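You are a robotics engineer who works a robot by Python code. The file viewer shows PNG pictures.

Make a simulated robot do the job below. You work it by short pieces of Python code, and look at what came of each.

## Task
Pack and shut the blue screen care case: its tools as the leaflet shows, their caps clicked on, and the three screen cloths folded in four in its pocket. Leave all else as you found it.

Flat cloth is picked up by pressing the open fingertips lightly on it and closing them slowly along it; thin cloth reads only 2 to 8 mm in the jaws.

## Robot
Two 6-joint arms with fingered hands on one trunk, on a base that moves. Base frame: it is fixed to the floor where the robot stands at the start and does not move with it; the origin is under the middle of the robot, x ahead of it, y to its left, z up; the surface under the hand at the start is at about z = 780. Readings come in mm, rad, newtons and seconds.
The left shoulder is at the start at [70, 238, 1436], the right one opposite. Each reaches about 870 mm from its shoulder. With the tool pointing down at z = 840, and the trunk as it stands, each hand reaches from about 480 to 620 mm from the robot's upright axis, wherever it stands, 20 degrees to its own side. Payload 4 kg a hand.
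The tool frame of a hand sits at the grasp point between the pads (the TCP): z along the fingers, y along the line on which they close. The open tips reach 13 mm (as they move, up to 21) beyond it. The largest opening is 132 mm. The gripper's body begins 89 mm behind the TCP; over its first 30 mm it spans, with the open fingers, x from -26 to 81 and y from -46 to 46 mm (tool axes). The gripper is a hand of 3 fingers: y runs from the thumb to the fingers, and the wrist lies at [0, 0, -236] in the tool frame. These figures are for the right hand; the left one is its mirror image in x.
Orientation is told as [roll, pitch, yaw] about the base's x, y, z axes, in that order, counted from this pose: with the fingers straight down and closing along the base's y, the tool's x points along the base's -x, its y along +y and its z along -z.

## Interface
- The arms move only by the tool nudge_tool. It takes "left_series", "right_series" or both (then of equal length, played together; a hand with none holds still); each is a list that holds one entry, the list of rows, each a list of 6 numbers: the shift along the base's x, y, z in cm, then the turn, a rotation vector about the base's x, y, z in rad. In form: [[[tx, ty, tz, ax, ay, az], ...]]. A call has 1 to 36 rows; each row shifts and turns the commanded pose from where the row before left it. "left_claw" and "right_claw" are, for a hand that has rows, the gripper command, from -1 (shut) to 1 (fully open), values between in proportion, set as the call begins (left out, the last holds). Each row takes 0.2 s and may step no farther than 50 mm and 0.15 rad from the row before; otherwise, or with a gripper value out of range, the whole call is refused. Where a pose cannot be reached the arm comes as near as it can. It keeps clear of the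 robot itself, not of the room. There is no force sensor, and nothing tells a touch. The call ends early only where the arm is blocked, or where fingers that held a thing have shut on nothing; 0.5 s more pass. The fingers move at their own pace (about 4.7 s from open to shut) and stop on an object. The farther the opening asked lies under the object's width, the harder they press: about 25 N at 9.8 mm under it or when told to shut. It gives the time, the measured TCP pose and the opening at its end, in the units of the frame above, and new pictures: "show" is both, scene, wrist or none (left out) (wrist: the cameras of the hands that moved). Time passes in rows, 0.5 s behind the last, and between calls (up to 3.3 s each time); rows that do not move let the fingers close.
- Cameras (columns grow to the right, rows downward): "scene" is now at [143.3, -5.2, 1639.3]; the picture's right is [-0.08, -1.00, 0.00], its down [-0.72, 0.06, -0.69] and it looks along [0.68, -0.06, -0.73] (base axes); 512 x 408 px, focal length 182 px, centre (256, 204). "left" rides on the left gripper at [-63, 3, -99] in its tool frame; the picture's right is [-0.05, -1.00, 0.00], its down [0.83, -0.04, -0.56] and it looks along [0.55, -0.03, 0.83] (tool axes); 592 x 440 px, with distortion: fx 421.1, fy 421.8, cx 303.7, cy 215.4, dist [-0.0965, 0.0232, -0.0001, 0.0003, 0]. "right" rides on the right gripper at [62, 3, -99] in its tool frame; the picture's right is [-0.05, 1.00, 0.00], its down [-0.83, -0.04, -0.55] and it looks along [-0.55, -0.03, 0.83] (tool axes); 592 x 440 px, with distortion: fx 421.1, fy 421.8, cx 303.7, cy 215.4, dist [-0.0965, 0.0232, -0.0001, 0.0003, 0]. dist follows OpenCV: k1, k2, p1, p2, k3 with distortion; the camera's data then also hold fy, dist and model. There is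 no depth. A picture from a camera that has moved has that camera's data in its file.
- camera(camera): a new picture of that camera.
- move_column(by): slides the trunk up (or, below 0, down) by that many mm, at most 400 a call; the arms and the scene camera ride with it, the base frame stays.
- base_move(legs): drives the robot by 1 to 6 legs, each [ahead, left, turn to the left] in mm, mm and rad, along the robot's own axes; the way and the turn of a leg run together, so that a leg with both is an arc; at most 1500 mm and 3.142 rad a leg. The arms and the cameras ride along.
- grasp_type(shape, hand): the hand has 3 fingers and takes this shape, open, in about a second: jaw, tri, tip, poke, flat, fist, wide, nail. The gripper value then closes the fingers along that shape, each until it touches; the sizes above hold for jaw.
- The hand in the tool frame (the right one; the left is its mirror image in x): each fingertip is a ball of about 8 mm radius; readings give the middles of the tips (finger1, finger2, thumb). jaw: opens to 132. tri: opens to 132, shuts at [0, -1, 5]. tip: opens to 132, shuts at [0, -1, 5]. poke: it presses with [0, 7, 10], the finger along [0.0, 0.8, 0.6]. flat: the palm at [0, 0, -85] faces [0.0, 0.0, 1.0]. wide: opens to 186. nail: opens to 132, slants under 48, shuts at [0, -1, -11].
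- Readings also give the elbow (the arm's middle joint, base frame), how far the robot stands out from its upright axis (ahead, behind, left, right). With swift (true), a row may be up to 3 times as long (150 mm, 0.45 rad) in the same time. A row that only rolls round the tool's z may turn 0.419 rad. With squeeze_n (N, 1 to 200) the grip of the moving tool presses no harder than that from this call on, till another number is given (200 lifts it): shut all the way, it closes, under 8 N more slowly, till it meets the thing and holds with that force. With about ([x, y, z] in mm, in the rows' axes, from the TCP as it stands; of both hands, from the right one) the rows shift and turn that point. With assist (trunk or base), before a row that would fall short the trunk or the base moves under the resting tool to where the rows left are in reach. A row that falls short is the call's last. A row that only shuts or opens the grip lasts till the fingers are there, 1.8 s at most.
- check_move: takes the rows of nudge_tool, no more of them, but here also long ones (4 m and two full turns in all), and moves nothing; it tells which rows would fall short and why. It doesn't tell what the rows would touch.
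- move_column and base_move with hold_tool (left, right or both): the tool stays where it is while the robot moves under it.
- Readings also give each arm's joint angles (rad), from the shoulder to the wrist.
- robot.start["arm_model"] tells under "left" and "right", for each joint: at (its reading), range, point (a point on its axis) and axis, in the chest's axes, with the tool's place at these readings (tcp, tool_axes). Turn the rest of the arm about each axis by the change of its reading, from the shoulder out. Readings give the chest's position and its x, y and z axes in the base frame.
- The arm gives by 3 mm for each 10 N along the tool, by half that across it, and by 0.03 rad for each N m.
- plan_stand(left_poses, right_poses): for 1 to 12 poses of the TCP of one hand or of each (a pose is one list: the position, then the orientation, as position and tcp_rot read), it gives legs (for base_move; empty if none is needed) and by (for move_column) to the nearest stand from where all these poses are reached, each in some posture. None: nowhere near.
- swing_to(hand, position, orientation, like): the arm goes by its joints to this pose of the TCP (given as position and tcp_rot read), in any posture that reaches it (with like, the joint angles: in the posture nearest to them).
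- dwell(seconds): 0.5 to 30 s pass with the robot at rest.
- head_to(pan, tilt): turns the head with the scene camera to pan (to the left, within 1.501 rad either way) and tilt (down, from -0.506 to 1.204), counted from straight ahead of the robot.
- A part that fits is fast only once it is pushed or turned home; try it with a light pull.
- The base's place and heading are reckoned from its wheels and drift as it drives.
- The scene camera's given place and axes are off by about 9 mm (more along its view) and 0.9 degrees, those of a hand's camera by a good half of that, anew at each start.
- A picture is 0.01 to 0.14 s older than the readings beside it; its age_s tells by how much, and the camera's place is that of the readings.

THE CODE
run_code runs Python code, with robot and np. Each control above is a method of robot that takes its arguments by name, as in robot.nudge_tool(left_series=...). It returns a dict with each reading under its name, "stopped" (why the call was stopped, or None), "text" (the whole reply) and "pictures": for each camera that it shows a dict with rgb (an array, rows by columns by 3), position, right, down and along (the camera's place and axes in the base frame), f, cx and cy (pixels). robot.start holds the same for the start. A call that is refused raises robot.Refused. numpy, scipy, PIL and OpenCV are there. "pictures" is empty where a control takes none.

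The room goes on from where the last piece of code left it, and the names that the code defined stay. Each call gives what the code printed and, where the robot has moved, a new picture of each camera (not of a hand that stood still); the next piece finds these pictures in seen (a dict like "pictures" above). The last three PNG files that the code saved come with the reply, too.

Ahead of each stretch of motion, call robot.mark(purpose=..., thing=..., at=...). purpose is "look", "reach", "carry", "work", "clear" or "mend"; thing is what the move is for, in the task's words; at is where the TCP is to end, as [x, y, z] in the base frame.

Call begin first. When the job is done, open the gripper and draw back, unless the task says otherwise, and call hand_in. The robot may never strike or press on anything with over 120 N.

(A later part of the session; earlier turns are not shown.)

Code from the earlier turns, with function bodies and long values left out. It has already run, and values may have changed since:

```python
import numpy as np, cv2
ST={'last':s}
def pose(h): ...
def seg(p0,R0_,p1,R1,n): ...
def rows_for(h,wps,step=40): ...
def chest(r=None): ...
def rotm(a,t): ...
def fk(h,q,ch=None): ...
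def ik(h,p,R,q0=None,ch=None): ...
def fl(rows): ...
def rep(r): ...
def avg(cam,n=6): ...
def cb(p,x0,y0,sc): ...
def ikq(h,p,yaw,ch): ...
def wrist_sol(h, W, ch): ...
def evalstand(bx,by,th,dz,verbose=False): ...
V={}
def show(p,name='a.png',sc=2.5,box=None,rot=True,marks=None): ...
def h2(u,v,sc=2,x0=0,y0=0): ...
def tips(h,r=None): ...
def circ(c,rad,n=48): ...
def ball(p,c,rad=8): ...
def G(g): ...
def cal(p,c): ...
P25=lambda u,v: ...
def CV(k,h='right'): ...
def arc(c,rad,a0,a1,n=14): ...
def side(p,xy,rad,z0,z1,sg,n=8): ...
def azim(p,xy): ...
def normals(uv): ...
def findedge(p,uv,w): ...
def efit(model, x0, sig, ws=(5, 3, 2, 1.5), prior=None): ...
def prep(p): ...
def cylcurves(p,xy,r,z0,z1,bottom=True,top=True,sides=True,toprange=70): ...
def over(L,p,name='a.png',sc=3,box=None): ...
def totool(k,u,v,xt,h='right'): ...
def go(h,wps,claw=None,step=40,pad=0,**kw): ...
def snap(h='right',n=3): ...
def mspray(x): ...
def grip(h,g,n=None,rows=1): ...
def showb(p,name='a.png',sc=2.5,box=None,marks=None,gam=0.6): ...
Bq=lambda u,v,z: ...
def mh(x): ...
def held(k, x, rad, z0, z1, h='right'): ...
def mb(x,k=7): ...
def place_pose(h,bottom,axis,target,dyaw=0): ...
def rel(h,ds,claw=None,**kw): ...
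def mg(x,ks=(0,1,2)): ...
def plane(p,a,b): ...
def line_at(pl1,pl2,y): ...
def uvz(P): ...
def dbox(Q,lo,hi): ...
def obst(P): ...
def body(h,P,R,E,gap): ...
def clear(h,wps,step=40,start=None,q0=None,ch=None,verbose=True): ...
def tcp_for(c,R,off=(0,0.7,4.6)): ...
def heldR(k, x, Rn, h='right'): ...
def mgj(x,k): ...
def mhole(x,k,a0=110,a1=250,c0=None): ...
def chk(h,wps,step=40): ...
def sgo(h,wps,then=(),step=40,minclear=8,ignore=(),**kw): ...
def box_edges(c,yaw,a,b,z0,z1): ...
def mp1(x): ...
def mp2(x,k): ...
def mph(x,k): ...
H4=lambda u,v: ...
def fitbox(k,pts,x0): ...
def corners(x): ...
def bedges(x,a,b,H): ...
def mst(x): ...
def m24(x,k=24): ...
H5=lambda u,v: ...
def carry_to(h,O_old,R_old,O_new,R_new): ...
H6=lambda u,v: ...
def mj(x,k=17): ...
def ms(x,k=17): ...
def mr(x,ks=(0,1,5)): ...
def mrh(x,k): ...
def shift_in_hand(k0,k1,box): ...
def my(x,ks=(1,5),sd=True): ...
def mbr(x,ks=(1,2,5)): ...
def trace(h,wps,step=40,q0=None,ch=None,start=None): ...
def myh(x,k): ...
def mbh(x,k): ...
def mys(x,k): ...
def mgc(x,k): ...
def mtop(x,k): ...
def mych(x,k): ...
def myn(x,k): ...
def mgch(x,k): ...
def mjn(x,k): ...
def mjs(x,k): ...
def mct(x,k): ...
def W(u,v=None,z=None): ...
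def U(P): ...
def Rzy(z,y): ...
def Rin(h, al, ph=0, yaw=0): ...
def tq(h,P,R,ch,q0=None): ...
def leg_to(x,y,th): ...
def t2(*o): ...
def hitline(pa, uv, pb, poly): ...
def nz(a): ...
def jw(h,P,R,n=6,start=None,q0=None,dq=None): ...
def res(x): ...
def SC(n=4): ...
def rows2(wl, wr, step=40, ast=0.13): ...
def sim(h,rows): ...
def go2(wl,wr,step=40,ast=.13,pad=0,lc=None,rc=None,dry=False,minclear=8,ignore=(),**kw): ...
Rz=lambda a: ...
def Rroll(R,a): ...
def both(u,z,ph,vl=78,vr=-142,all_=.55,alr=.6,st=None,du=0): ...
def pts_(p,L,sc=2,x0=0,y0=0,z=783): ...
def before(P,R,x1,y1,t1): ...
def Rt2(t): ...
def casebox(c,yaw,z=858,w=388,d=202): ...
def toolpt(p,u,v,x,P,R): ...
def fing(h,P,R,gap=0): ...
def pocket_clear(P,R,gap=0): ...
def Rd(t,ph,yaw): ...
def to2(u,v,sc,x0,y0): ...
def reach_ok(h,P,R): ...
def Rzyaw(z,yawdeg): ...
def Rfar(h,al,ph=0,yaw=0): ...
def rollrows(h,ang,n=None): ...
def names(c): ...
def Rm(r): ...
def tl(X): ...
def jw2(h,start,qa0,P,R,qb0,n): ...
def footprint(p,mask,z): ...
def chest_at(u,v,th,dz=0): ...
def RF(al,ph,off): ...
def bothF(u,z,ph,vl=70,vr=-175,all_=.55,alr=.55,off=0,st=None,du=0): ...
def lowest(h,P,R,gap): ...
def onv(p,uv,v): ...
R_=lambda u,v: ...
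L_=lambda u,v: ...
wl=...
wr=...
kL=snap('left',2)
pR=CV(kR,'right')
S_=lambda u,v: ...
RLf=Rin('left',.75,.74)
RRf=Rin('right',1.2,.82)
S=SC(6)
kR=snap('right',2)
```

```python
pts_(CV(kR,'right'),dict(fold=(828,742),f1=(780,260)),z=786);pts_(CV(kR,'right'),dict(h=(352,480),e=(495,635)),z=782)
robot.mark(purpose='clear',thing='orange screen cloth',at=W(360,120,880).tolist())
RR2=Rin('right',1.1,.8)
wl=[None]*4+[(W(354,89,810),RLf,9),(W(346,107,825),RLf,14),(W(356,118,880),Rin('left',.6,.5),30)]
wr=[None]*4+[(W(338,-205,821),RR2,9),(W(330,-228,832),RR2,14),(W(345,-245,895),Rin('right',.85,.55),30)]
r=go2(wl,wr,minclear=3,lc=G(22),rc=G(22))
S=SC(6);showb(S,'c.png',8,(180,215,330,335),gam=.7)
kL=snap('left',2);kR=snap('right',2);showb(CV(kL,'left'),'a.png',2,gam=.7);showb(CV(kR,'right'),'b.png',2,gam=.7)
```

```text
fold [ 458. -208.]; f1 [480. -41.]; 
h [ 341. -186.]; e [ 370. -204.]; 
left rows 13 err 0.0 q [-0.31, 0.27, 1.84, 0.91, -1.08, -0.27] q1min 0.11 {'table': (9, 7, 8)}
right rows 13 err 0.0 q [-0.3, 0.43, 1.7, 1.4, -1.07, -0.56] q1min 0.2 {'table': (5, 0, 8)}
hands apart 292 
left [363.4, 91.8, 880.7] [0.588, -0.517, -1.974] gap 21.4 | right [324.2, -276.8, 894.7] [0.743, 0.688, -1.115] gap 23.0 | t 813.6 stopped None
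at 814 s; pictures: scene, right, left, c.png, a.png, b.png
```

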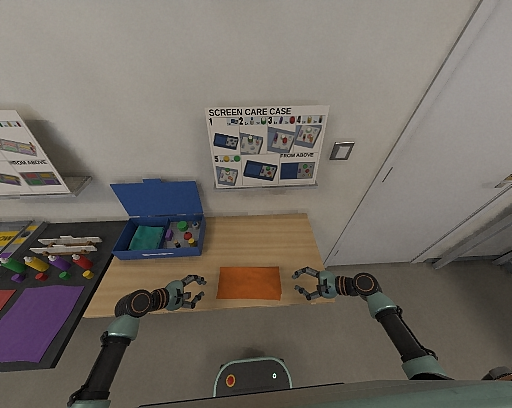

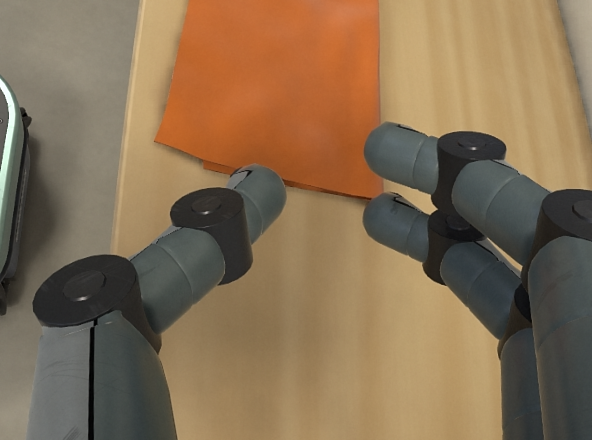

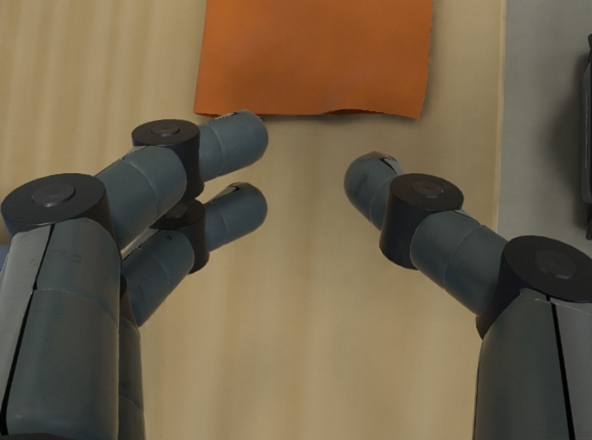

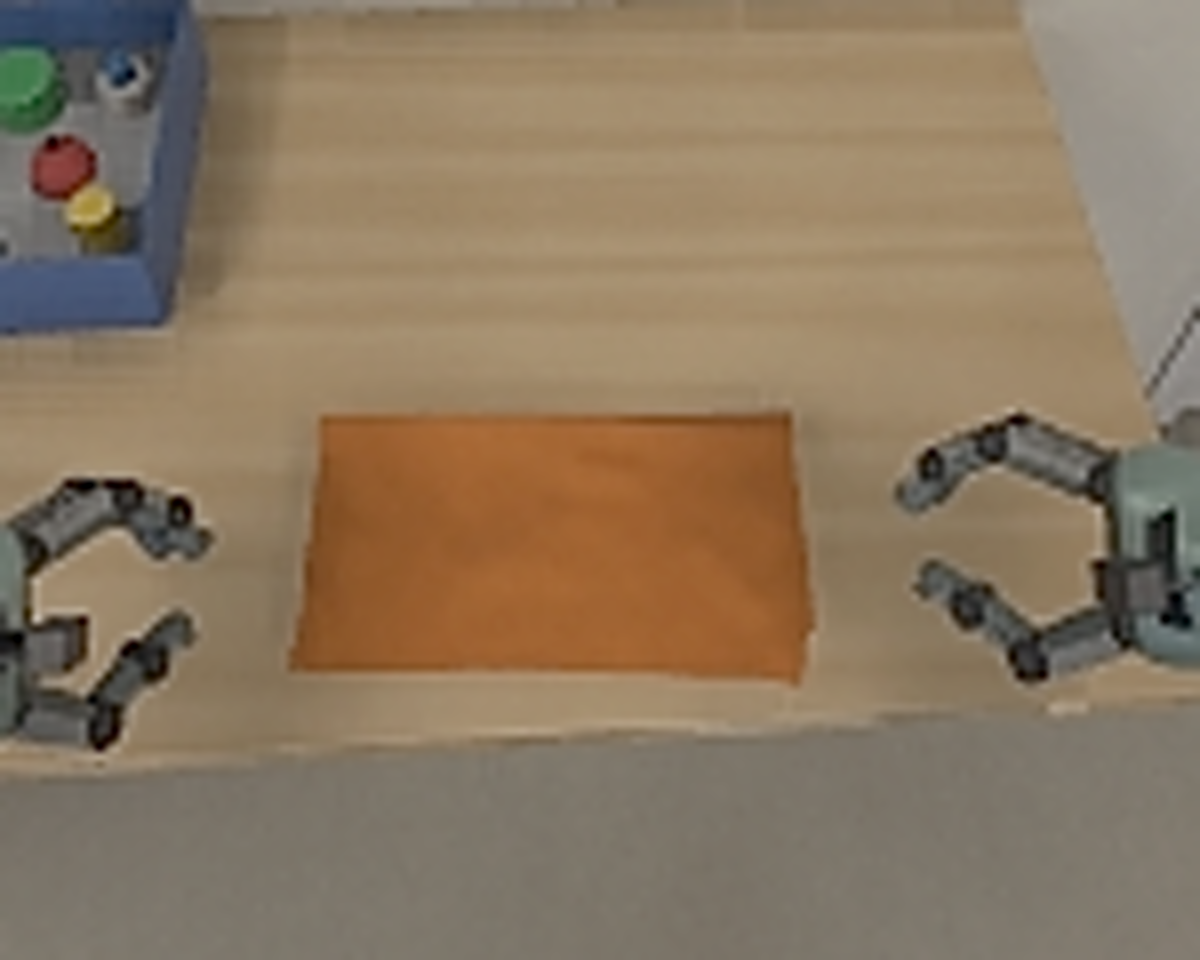

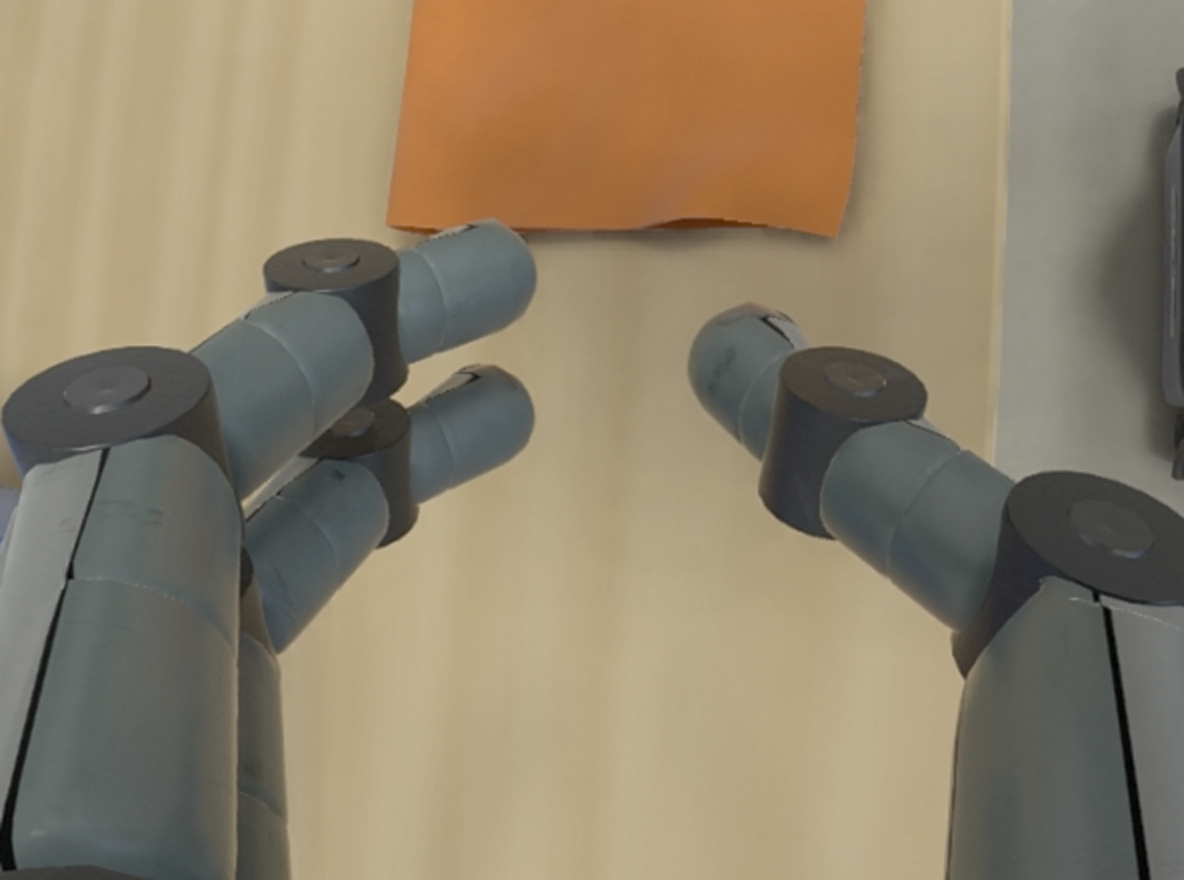

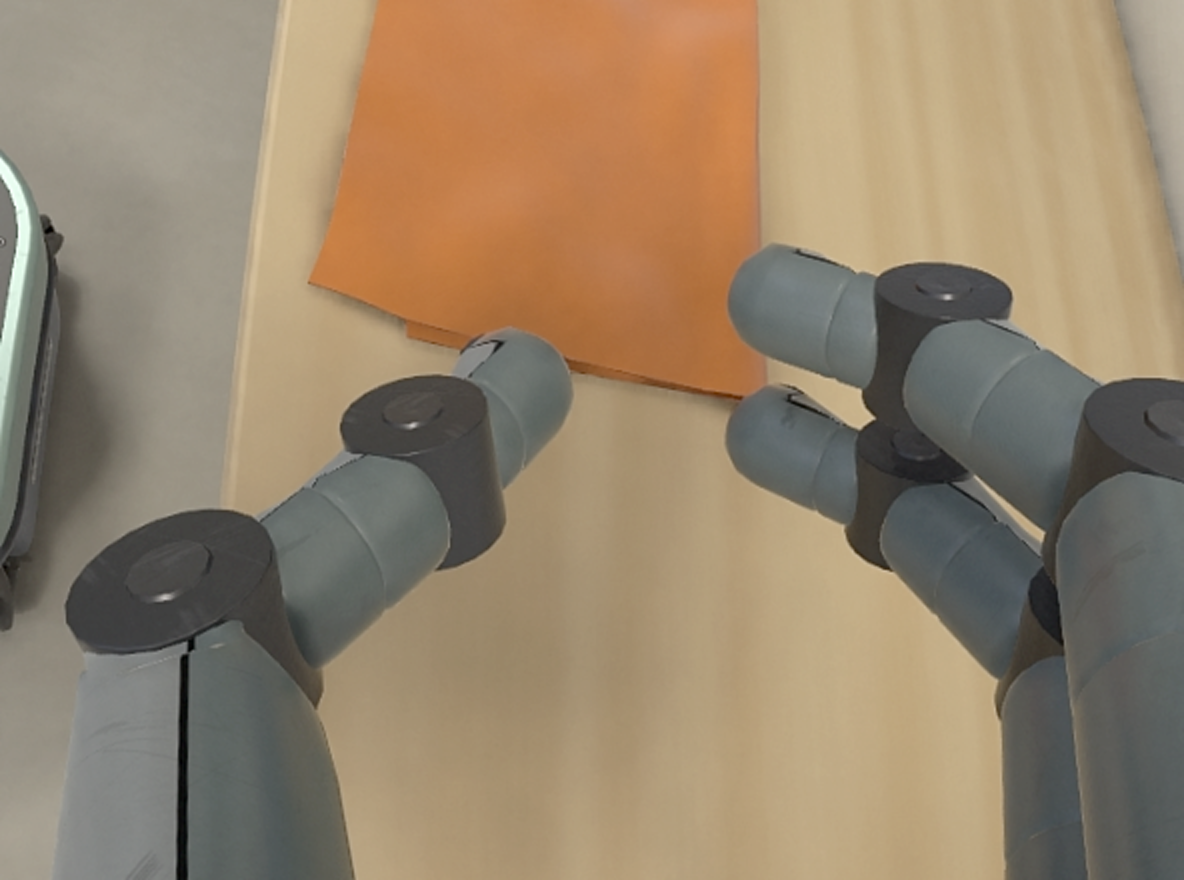

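```python
pR=CV(kR,'right');pL=CV(kL,'left')
pts_(pR,dict(top=(308,283),t2=(375,0),fold=(755,395),f2=(757,0)),z=785);pts_(pR,dict(bot=(407,336)),z=782)
pts_(pL,dict(top=(836,237),t2=(865,0),fold=(388,224),f2=(415,0)),z=786)
pts_(S,dict(FL=(320,415),FR=(790,411),NL=(290,668),NR=(800,686),NRb=(815,628)),8,180,215,z=785)
```

```text
top [ 314. -192.]; t2 [327. -98.]; fold [ 457. -204.]; f2 [477. -37.]; 
bot [ 341. -201.]; 
top [343.  79.]; t2 [337.  21.]; fold [484.  64.]; f2 [478.  -9.]; 
FL [485.  70.]; FR [ 466. -206.]; NL [347.  78.]; NR [ 317. -187.]; NRb [ 345. -199.];
at 814 s; pictures: none, as the robot has not moved
```

```python
robot.mark(purpose='reach',thing='orange screen cloth (second fold)',at=W(405,-63,794).tolist())
r=robot.base_move(legs=[[0,0,-.44]]);rep(r);print(r['robot x, y, heading'],U(pose('left')[0]),U(pose('right')[0]))
Rg=Rzy([0,0,-1],[.085,.996,0])
print(tq('left',W(405,-63,794),Rg,chest(),[.1,0,0,1.2,0,-1.4,1.5]))
S=SC(8);showb(S,'c.png',12,(150,250,255,335),gam=.7)
kL=snap('left',3);showb(CV(kL,'left'),'a.png',2,gam=.7)
```

```text
left [383.4, -102.3, 880.6] [0.59, -0.518, -2.421] gap 21.4 | right [189.2, -417.0, 894.8] [0.749, 0.689, -1.555] gap 23.0 | t 815.5 stopped None
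[-57.4, -49.3, -0.524] [390.4 -70.9 880.6] [ 222.3 -400.3  894.8]
([0.02, -0.13, 1.47, -0.12, -1.5, 1.94], np.float64(0.0))
at 815 s; pictures: scene, right, left, c.png, a.png
```

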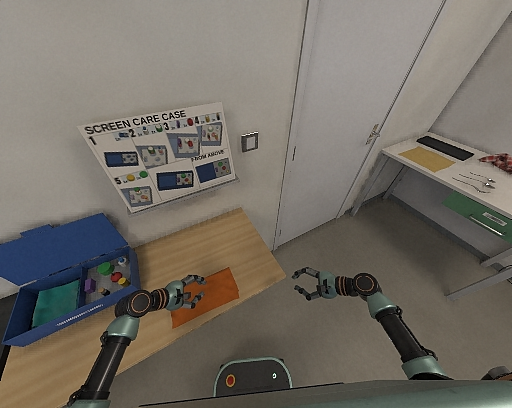

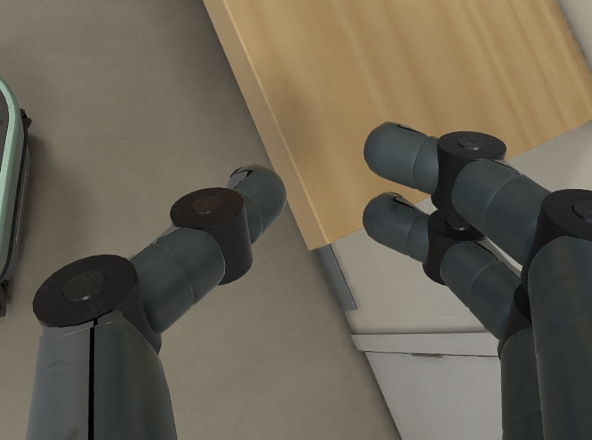

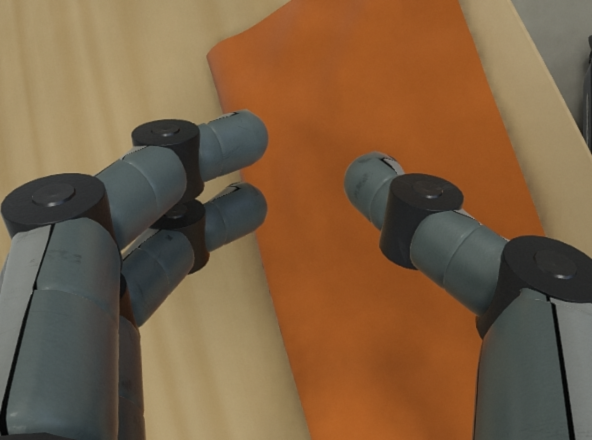

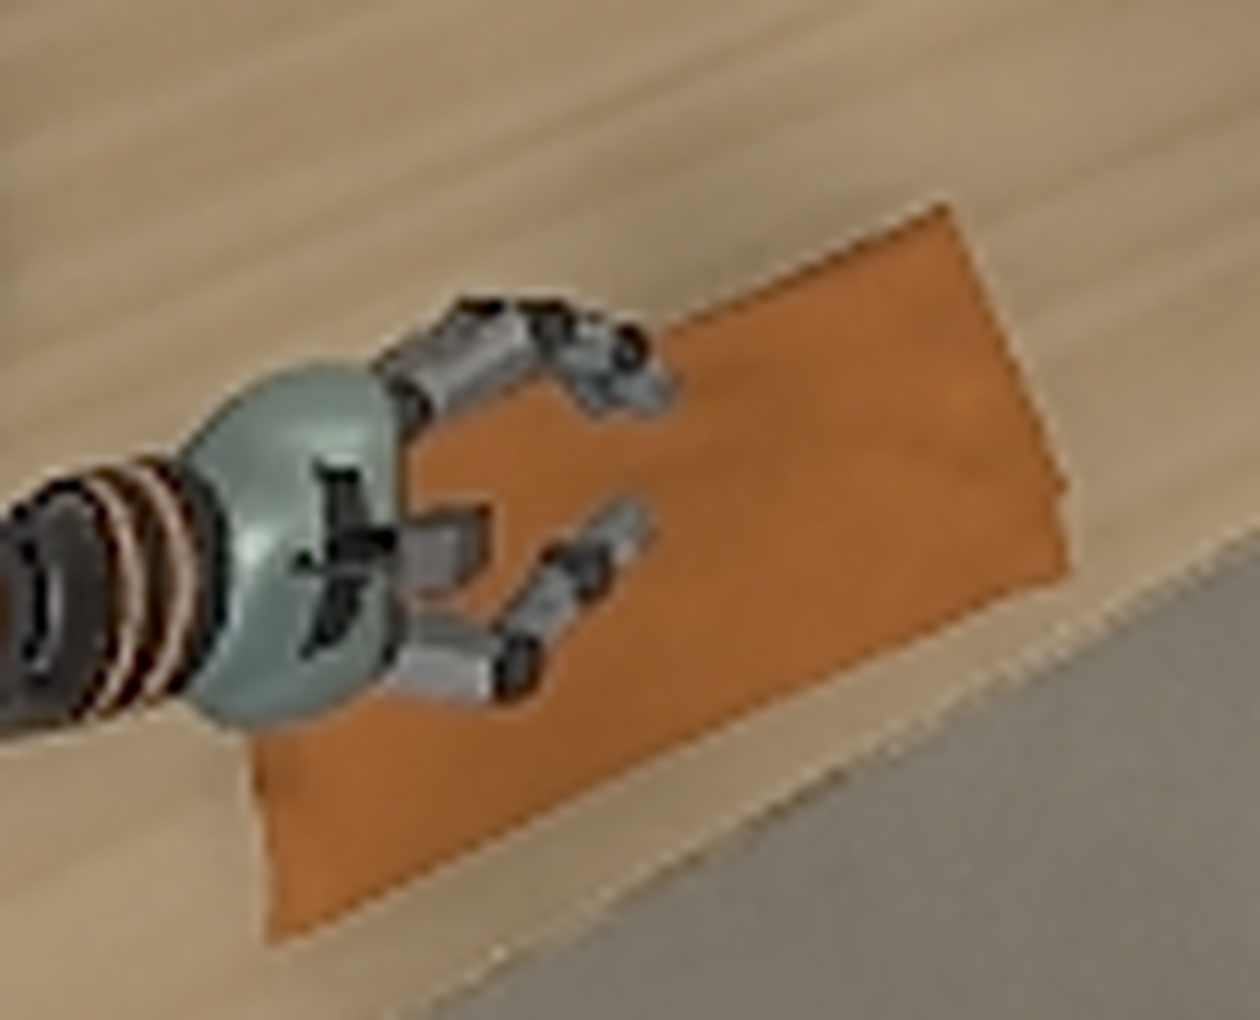

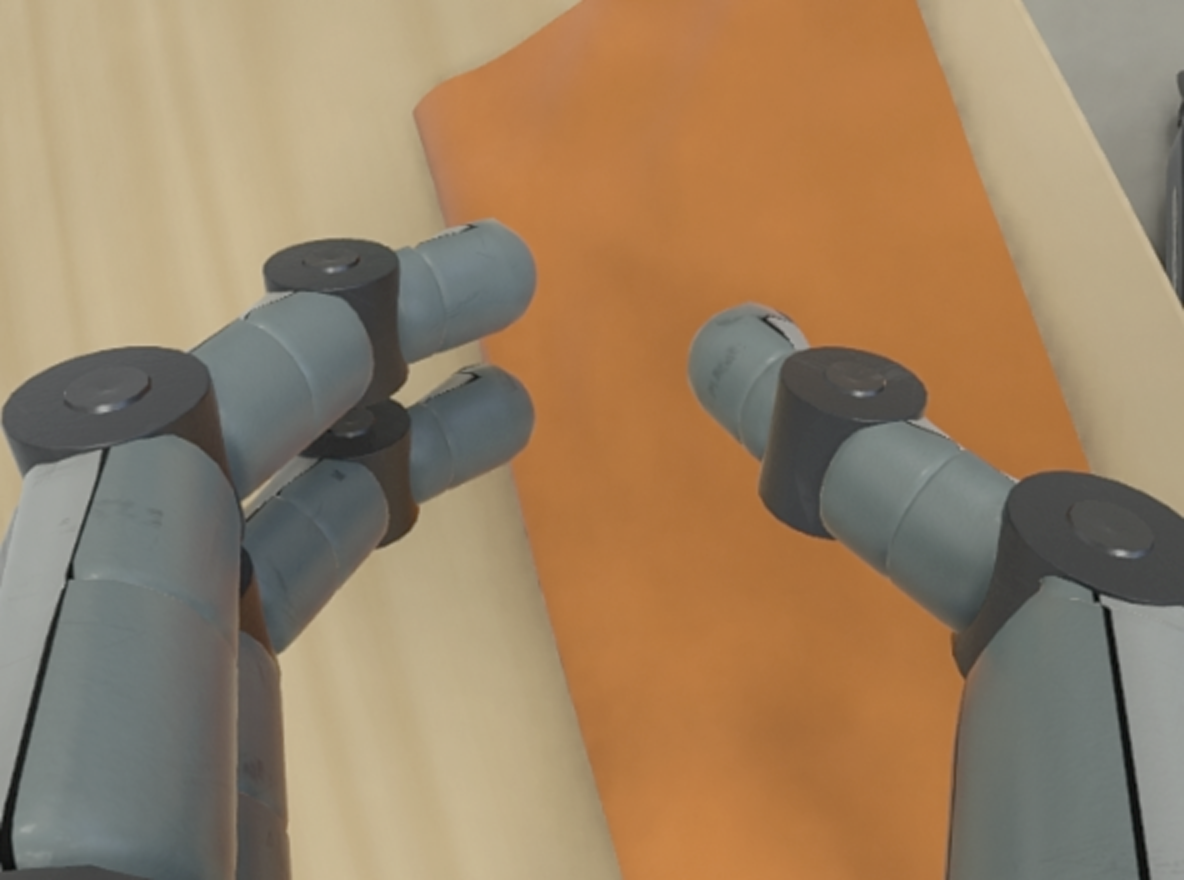

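```python
pts_(S,dict(FR=(948,200),NRb=(1070,485),NR=(1073,575),NL=(272,950),L=(250,735)),12,150,250,z=785)
pts_(CV(kL,'left'),dict(FR=(414,108),e=(583,0),f=(520,490),f2=(622,875),h=(918,0),h2=(1090,470)),z=786)
```

```text
FR [ 466. -209.]; NRb [ 346. -203.]; NR [ 319. -191.]; NL [346.  76.]; L [411.  69.]; 
FR [ 459. -208.]; e [ 395. -202.]; f [469. -83.]; f2 [480.  25.]; h [ 321. -146.]; h2 [335. -32.];
at 815 s; pictures: none, as the robot has not moved
```

```python
Pg=W(404,-64,794);Pa=W(404,-64,835)
wl=jw2('left',pose('left'),np.array(ST['last']['left_joint angles']),Pa,Rg,[0,-.11,0,1.45,-.11,-1.46,1.89],12)
p0=pose('left')[0]
wl=[(p0+(Pa-p0)*((i+1)/12)**1.5,R) for i,(p,R) in enumerate(wl)]
wl+=[(W(404,-64,803),Rg,16),(Pg,Rg,5)]
r=go2(wl,[None]*len(wl),minclear=-20,pad=1,ast=.3,swift=True,lc=G(52))
print(U(tips('left')).round(1))
r=robot.nudge_tool(left_series=[[[0]*6]*13],left_claw=-1.,squeeze_n=7);rep(r);print(r['left_fingertips'])
kL=snap('left',2);showb(CV(kL,'left'),'a.png',2,gam=.7)
S=SC(6);showb(S,'c.png',12,(160,260,250,335),gam=.7)
```

```text
left rows 17 err 0.0 q [0.02, -0.13, 1.47, -0.13, -1.5, 1.94] q1min -0.15 {}
right rows 17 err 0.0 q [-0.3, 0.44, 1.69, 1.41, -1.07, -0.57] q1min 0.44 {}
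hands apart 340 
left [397.2, -97.1, 795.8] [0.004, 0.002, -0.166] gap 50.9 | right [188.6, -417.6, 894.8] [0.749, 0.689, -1.555] gap 23.0 | t 818.9 stopped None
[[418.5 -31.8 790.7]
 [394.5 -29.4 790.7]
 [400.7 -99.4 792.1]]
left [398.0, -97.5, 796.3] [0.002, -0.002, -0.166] gap 0.0 | right [188.9, -417.7, 894.7] [0.749, 0.691, -1.555] gap 23.0 | t 824.1 stopped None
[[-12.0, 7.7, 6.0], [12.2, 7.0, 6.2], [0.2, -9.3, 4.5]]
at 824 s; pictures: scene, left, a.png, c.png
```

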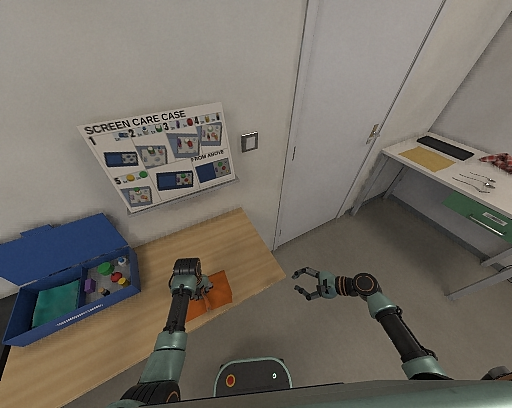

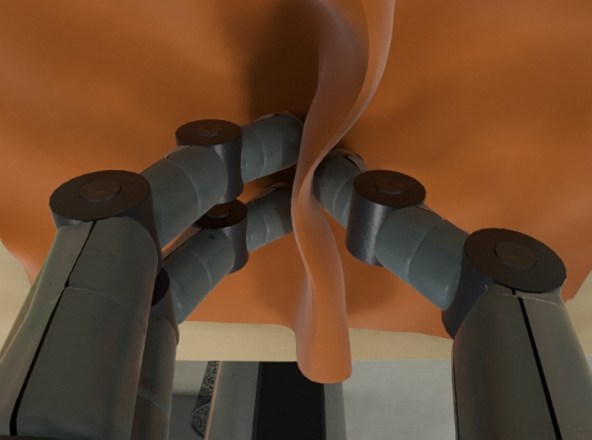

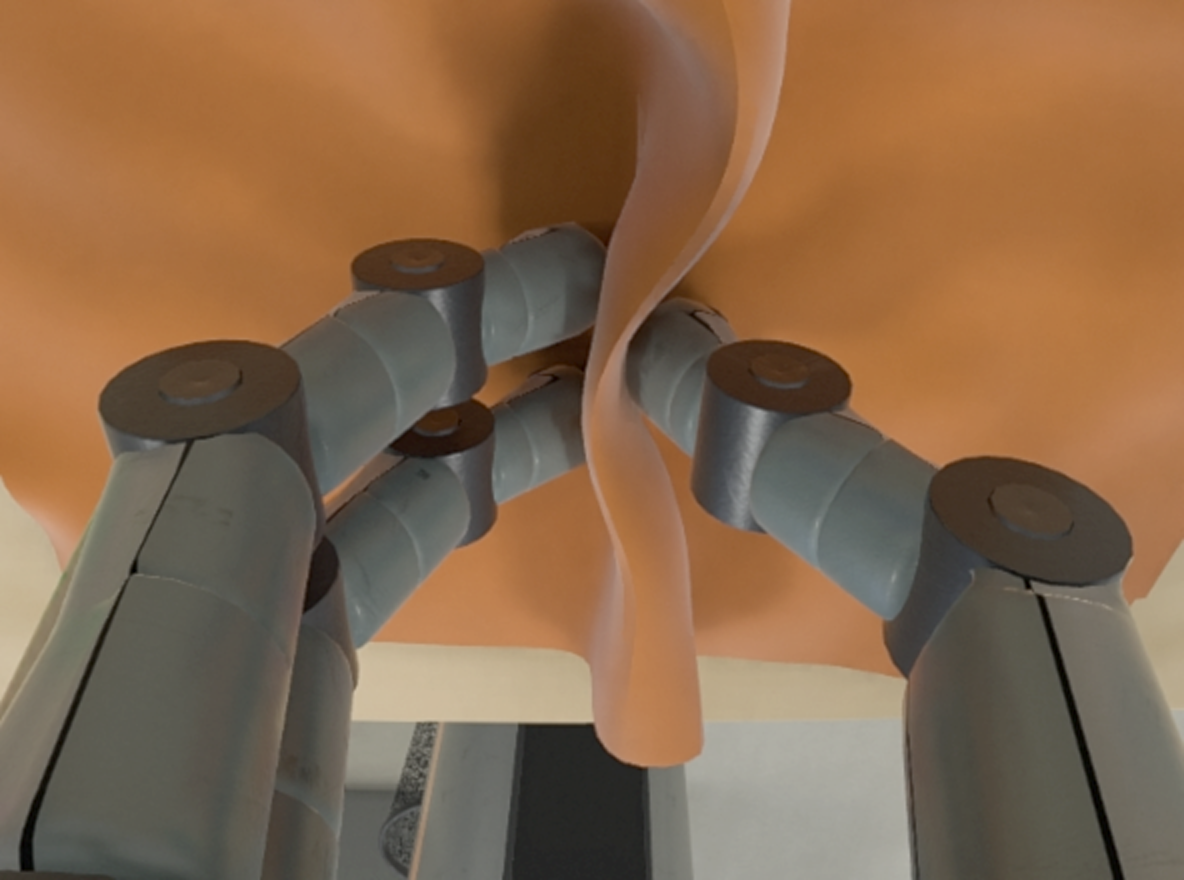

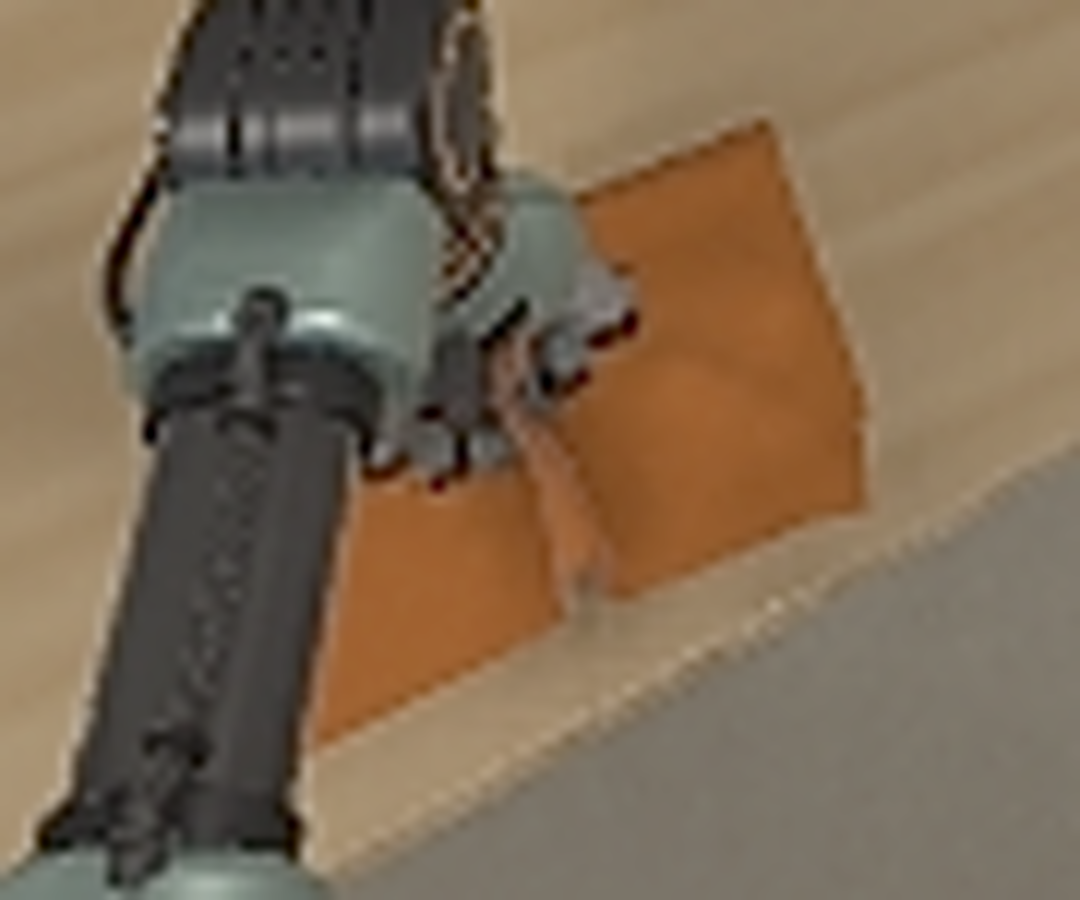

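```python
robot.mark(purpose='work',thing='orange screen cloth (second fold)',at=W(455,-115,1022).tolist())
wl=[(W(404,-64,797),Rg,1),(W(404,-64,850),Rg,14),(W(406,-65,900),Rd(.05,0,-.1),17),(W(417,-75,950),Rd(.22,0,-.16),20),(W(455,-115,1022),Rd(.5,0,-.29),25)]
r=go2(wl,[None]*len(wl),minclear=-20,lc=-1,squeeze_n=25,pad=2)
S=SC(6);showb(S,'c.png',14,(170,230,250,310),gam=.7)
kL=snap('left',2);showb(CV(kL,'left'),'a.png',2,gam=.7)
```

```text
left rows 18 err 0.0 q [0.26, 0.15, 1.82, 0.69, -1.92, 1.99] q1min -0.15 {}
right rows 18 err 0.0 q [-0.3, 0.44, 1.69, 1.41, -1.07, -0.57] q1min 0.44 {}
hands apart 339 
left [443.0, -151.6, 1020.2] [-0.501, 0.002, -0.375] gap 0.0 | right [189.2, -417.4, 894.8] [0.749, 0.689, -1.555] gap 23.0 | t 828.7 stopped None
at 830 s; pictures: scene, left, c.png, a.png
```

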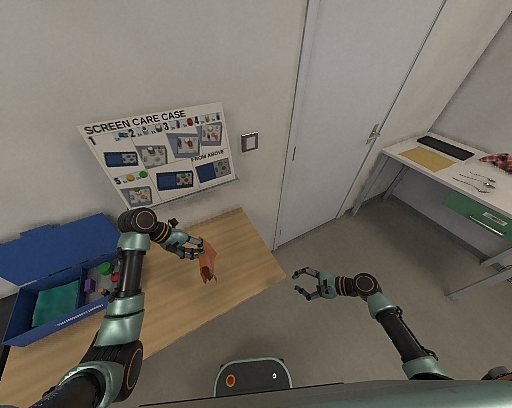

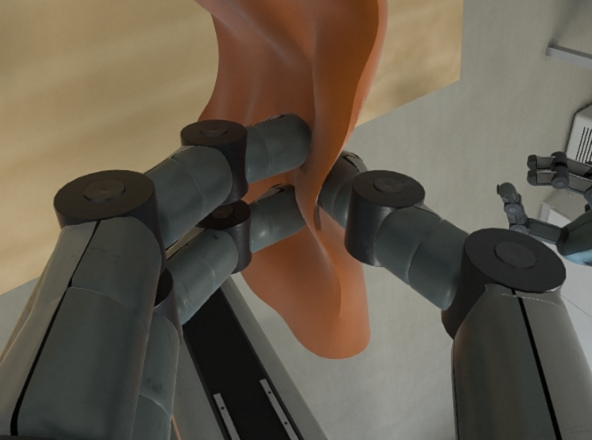

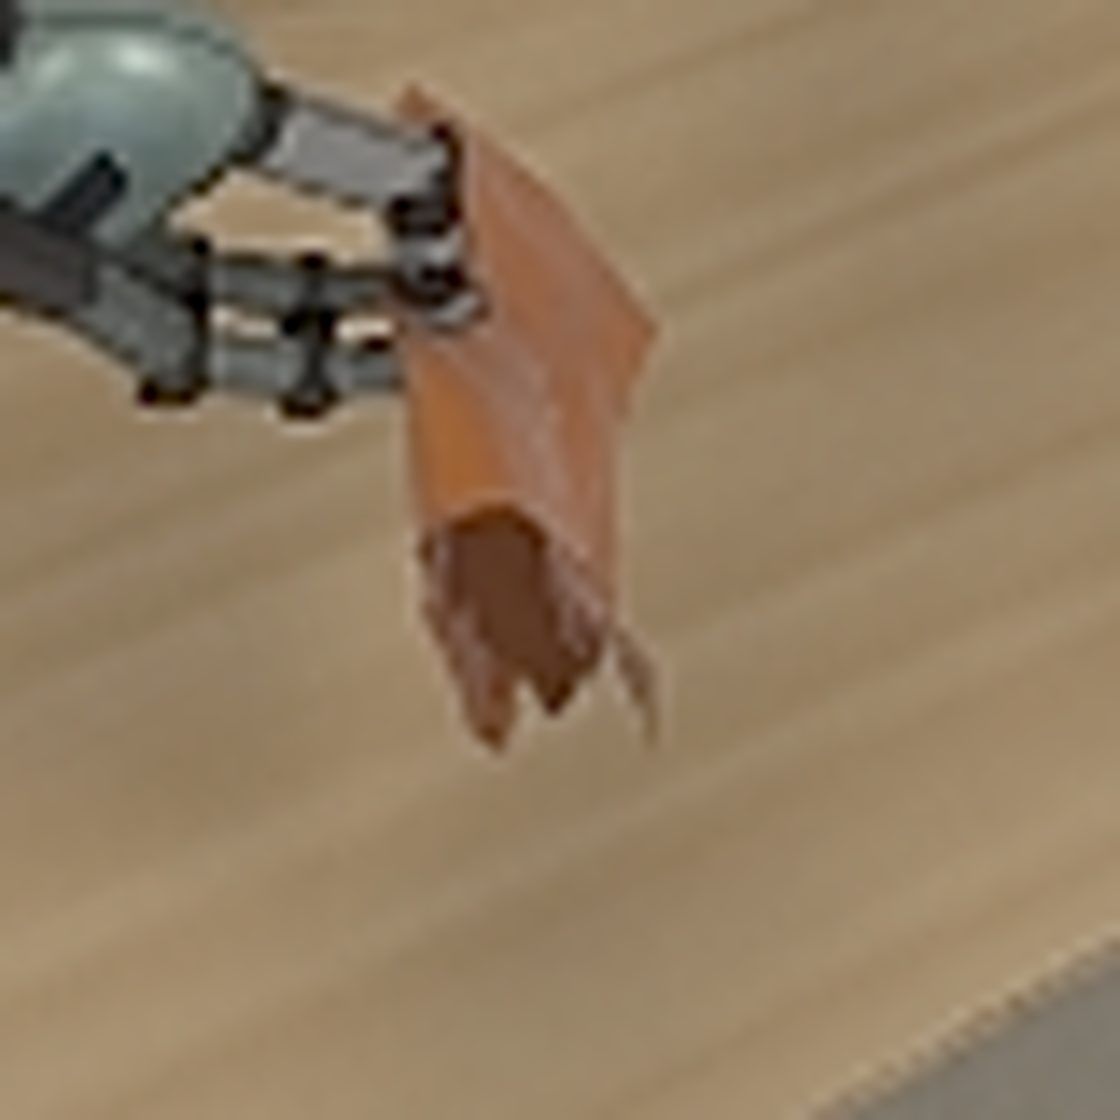

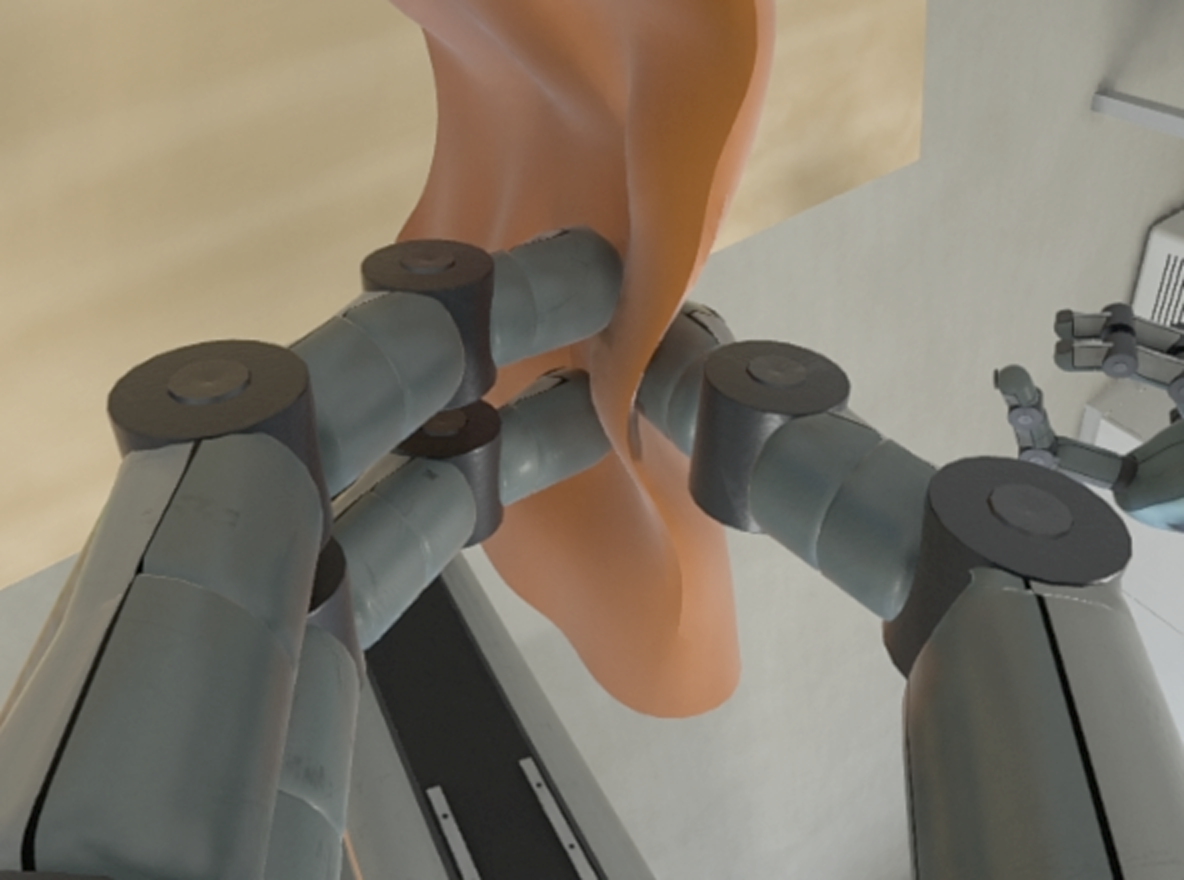

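```python
robot.mark(purpose='carry',thing='orange screen cloth',at=W(660,494,830).tolist())
r=robot.base_move(legs=[leg_to(*W(100,200,0)[:2],-.22)]);rep(r);print(r['robot x, y, heading'],U(pose('left')[0]),U(pose('right')[0]))
kL=snap('left',3);S=SC(6)
showb(CV(kL,'left'),'a.png',2,gam=.7);showb(S,'c.png',8,(120,190,270,310),gam=.7)
```

```text
left [624.0, 240.7, 1019.1] [-0.503, 0.002, -0.07] gap 0.0 | right [461.5, -88.9, 894.9] [0.747, 0.689, -1.251] gap 23.0 | t 832.2 stopped None
[118.1, 190.4, -0.227] [ 602.5  290.4 1019.1] [467.2 -51.3 894.9]
at 834 s; pictures: scene, right, left, a.png, c.png
```

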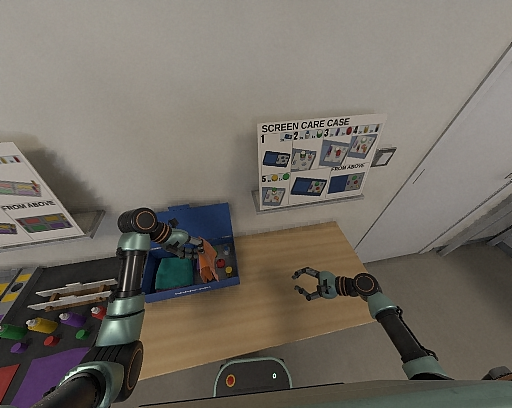

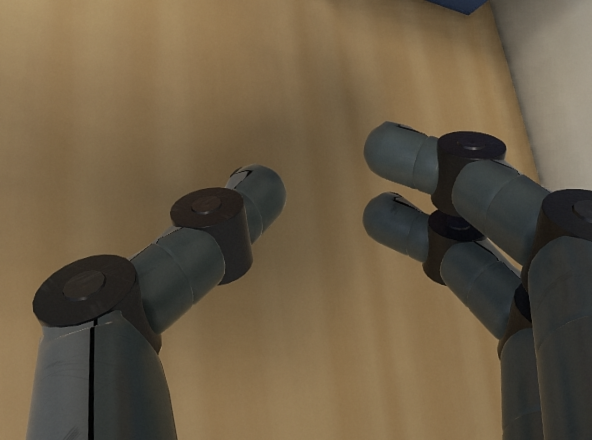

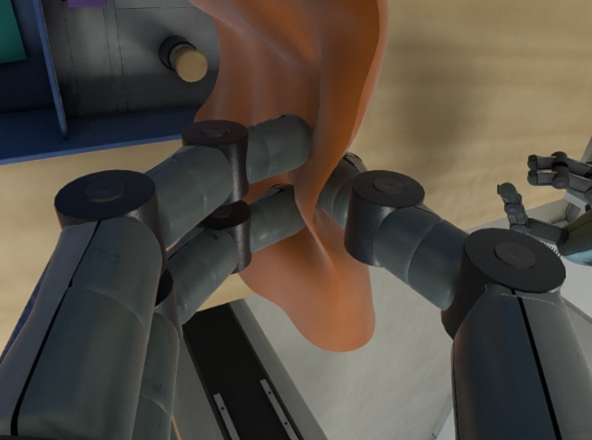

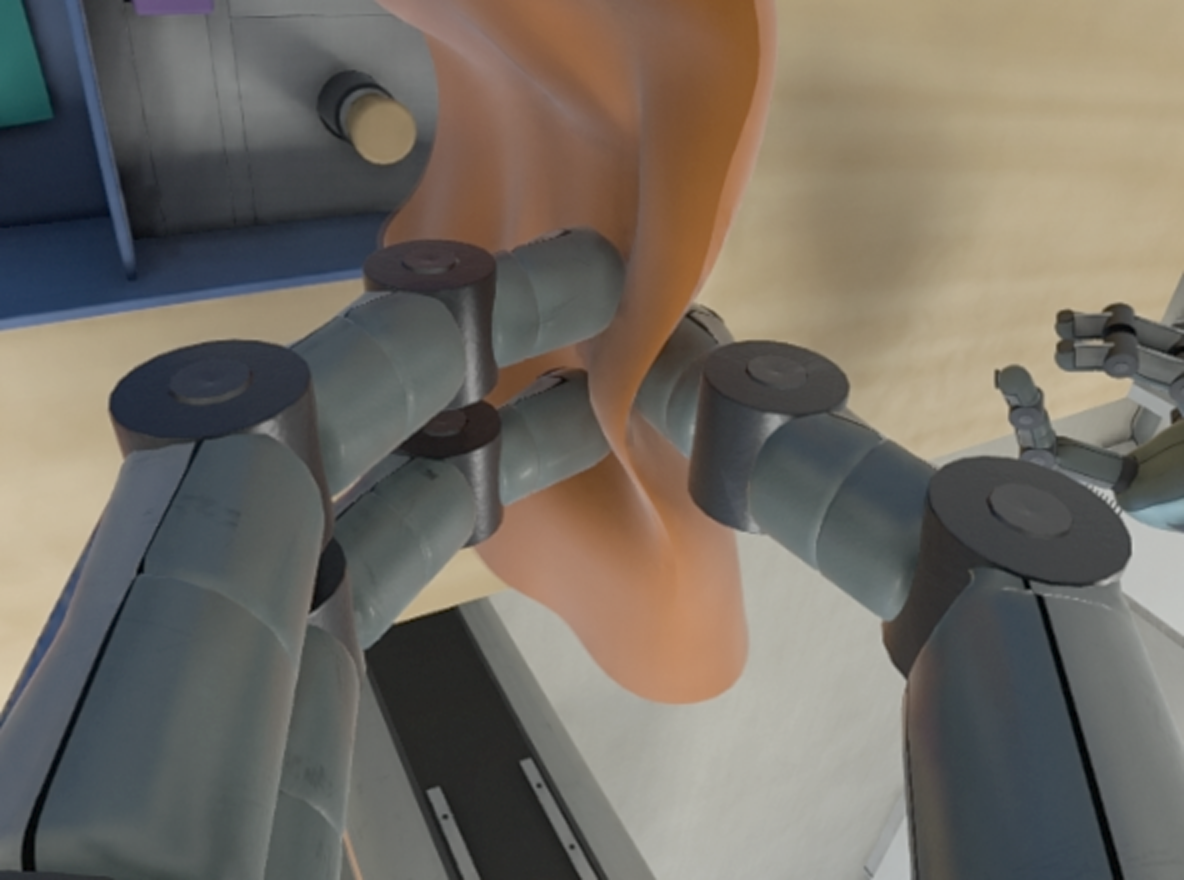

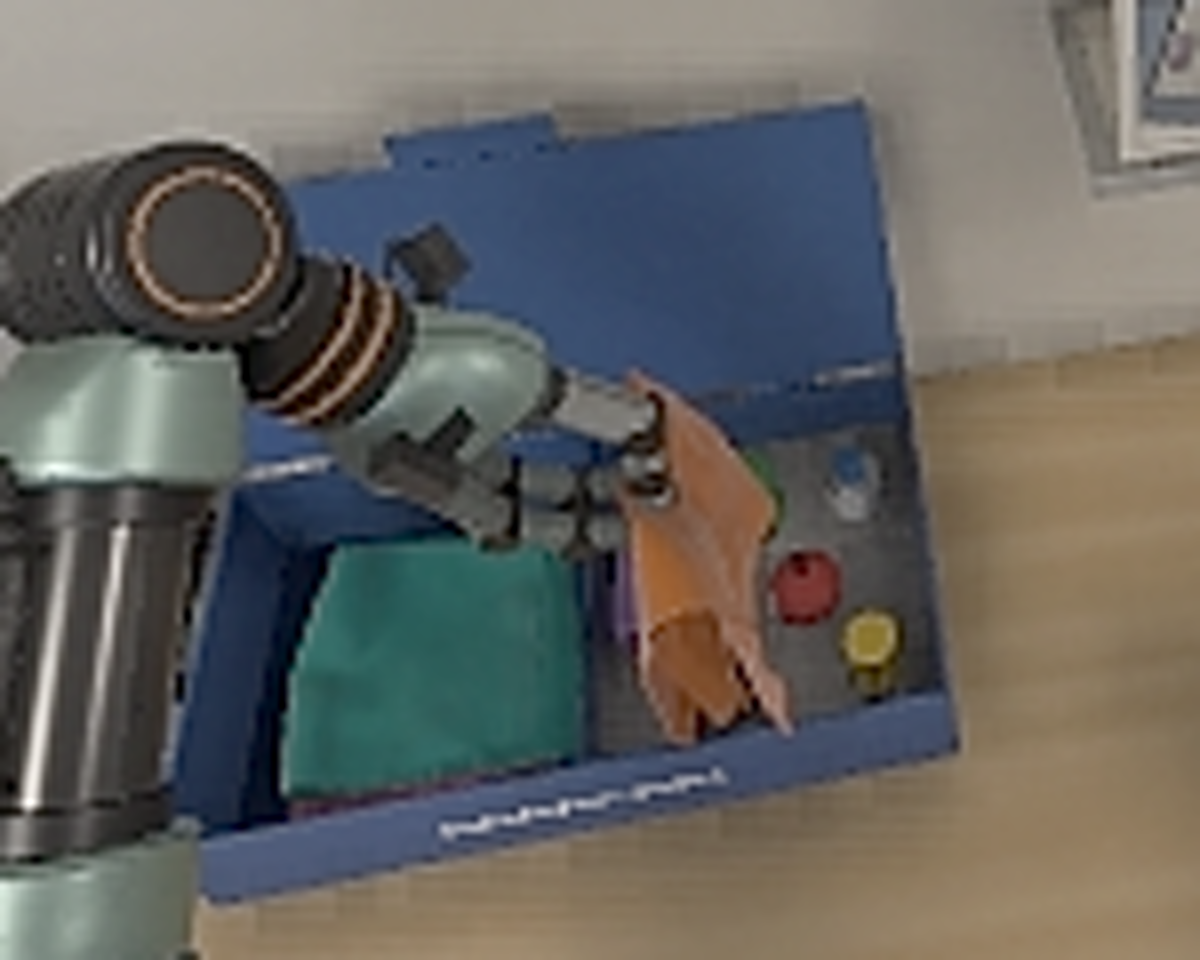

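```python
pL=CV(kL,'left')
pts_(pL,dict(div0=(131,275),div1=(75,0)),z=848)
pts_(pL,dict(rim0=(0,328),rim1=(360,278)),z=858)
pts_(S,dict(FR=(958,748),FL=(212,905)),8,120,190,z=780)
pts_(S,dict(FRt=(950,690),BRt=(900,365)),8,120,190,z=858)
ks=[k for k in sorted(V) if V[k].get('hand')=='right' and abs(U(V[k]['position'])[2]-1190)<40 and k>290]
print([(k,U(V[k]['position']).round()) for k in ks])
k=ks[-1];showb(CV(k,'right'),'a.png',6,(390,40,592,220),gam=.6)
showb(S,'c.png',16,(140,240,205,300),gam=.6)
```

```text
div0 [562. 352.]; div1 [635. 350.]; 
rim0 [556. 388.]; rim1 [554. 288.]; 
FR [556. 166.]; FL [562. 554.]; 
FRt [556. 165.]; BRt [762. 164.]; 
[(300, array([ 256., -249., 1193.]))]
at 834 s; pictures: a.png, c.png
```

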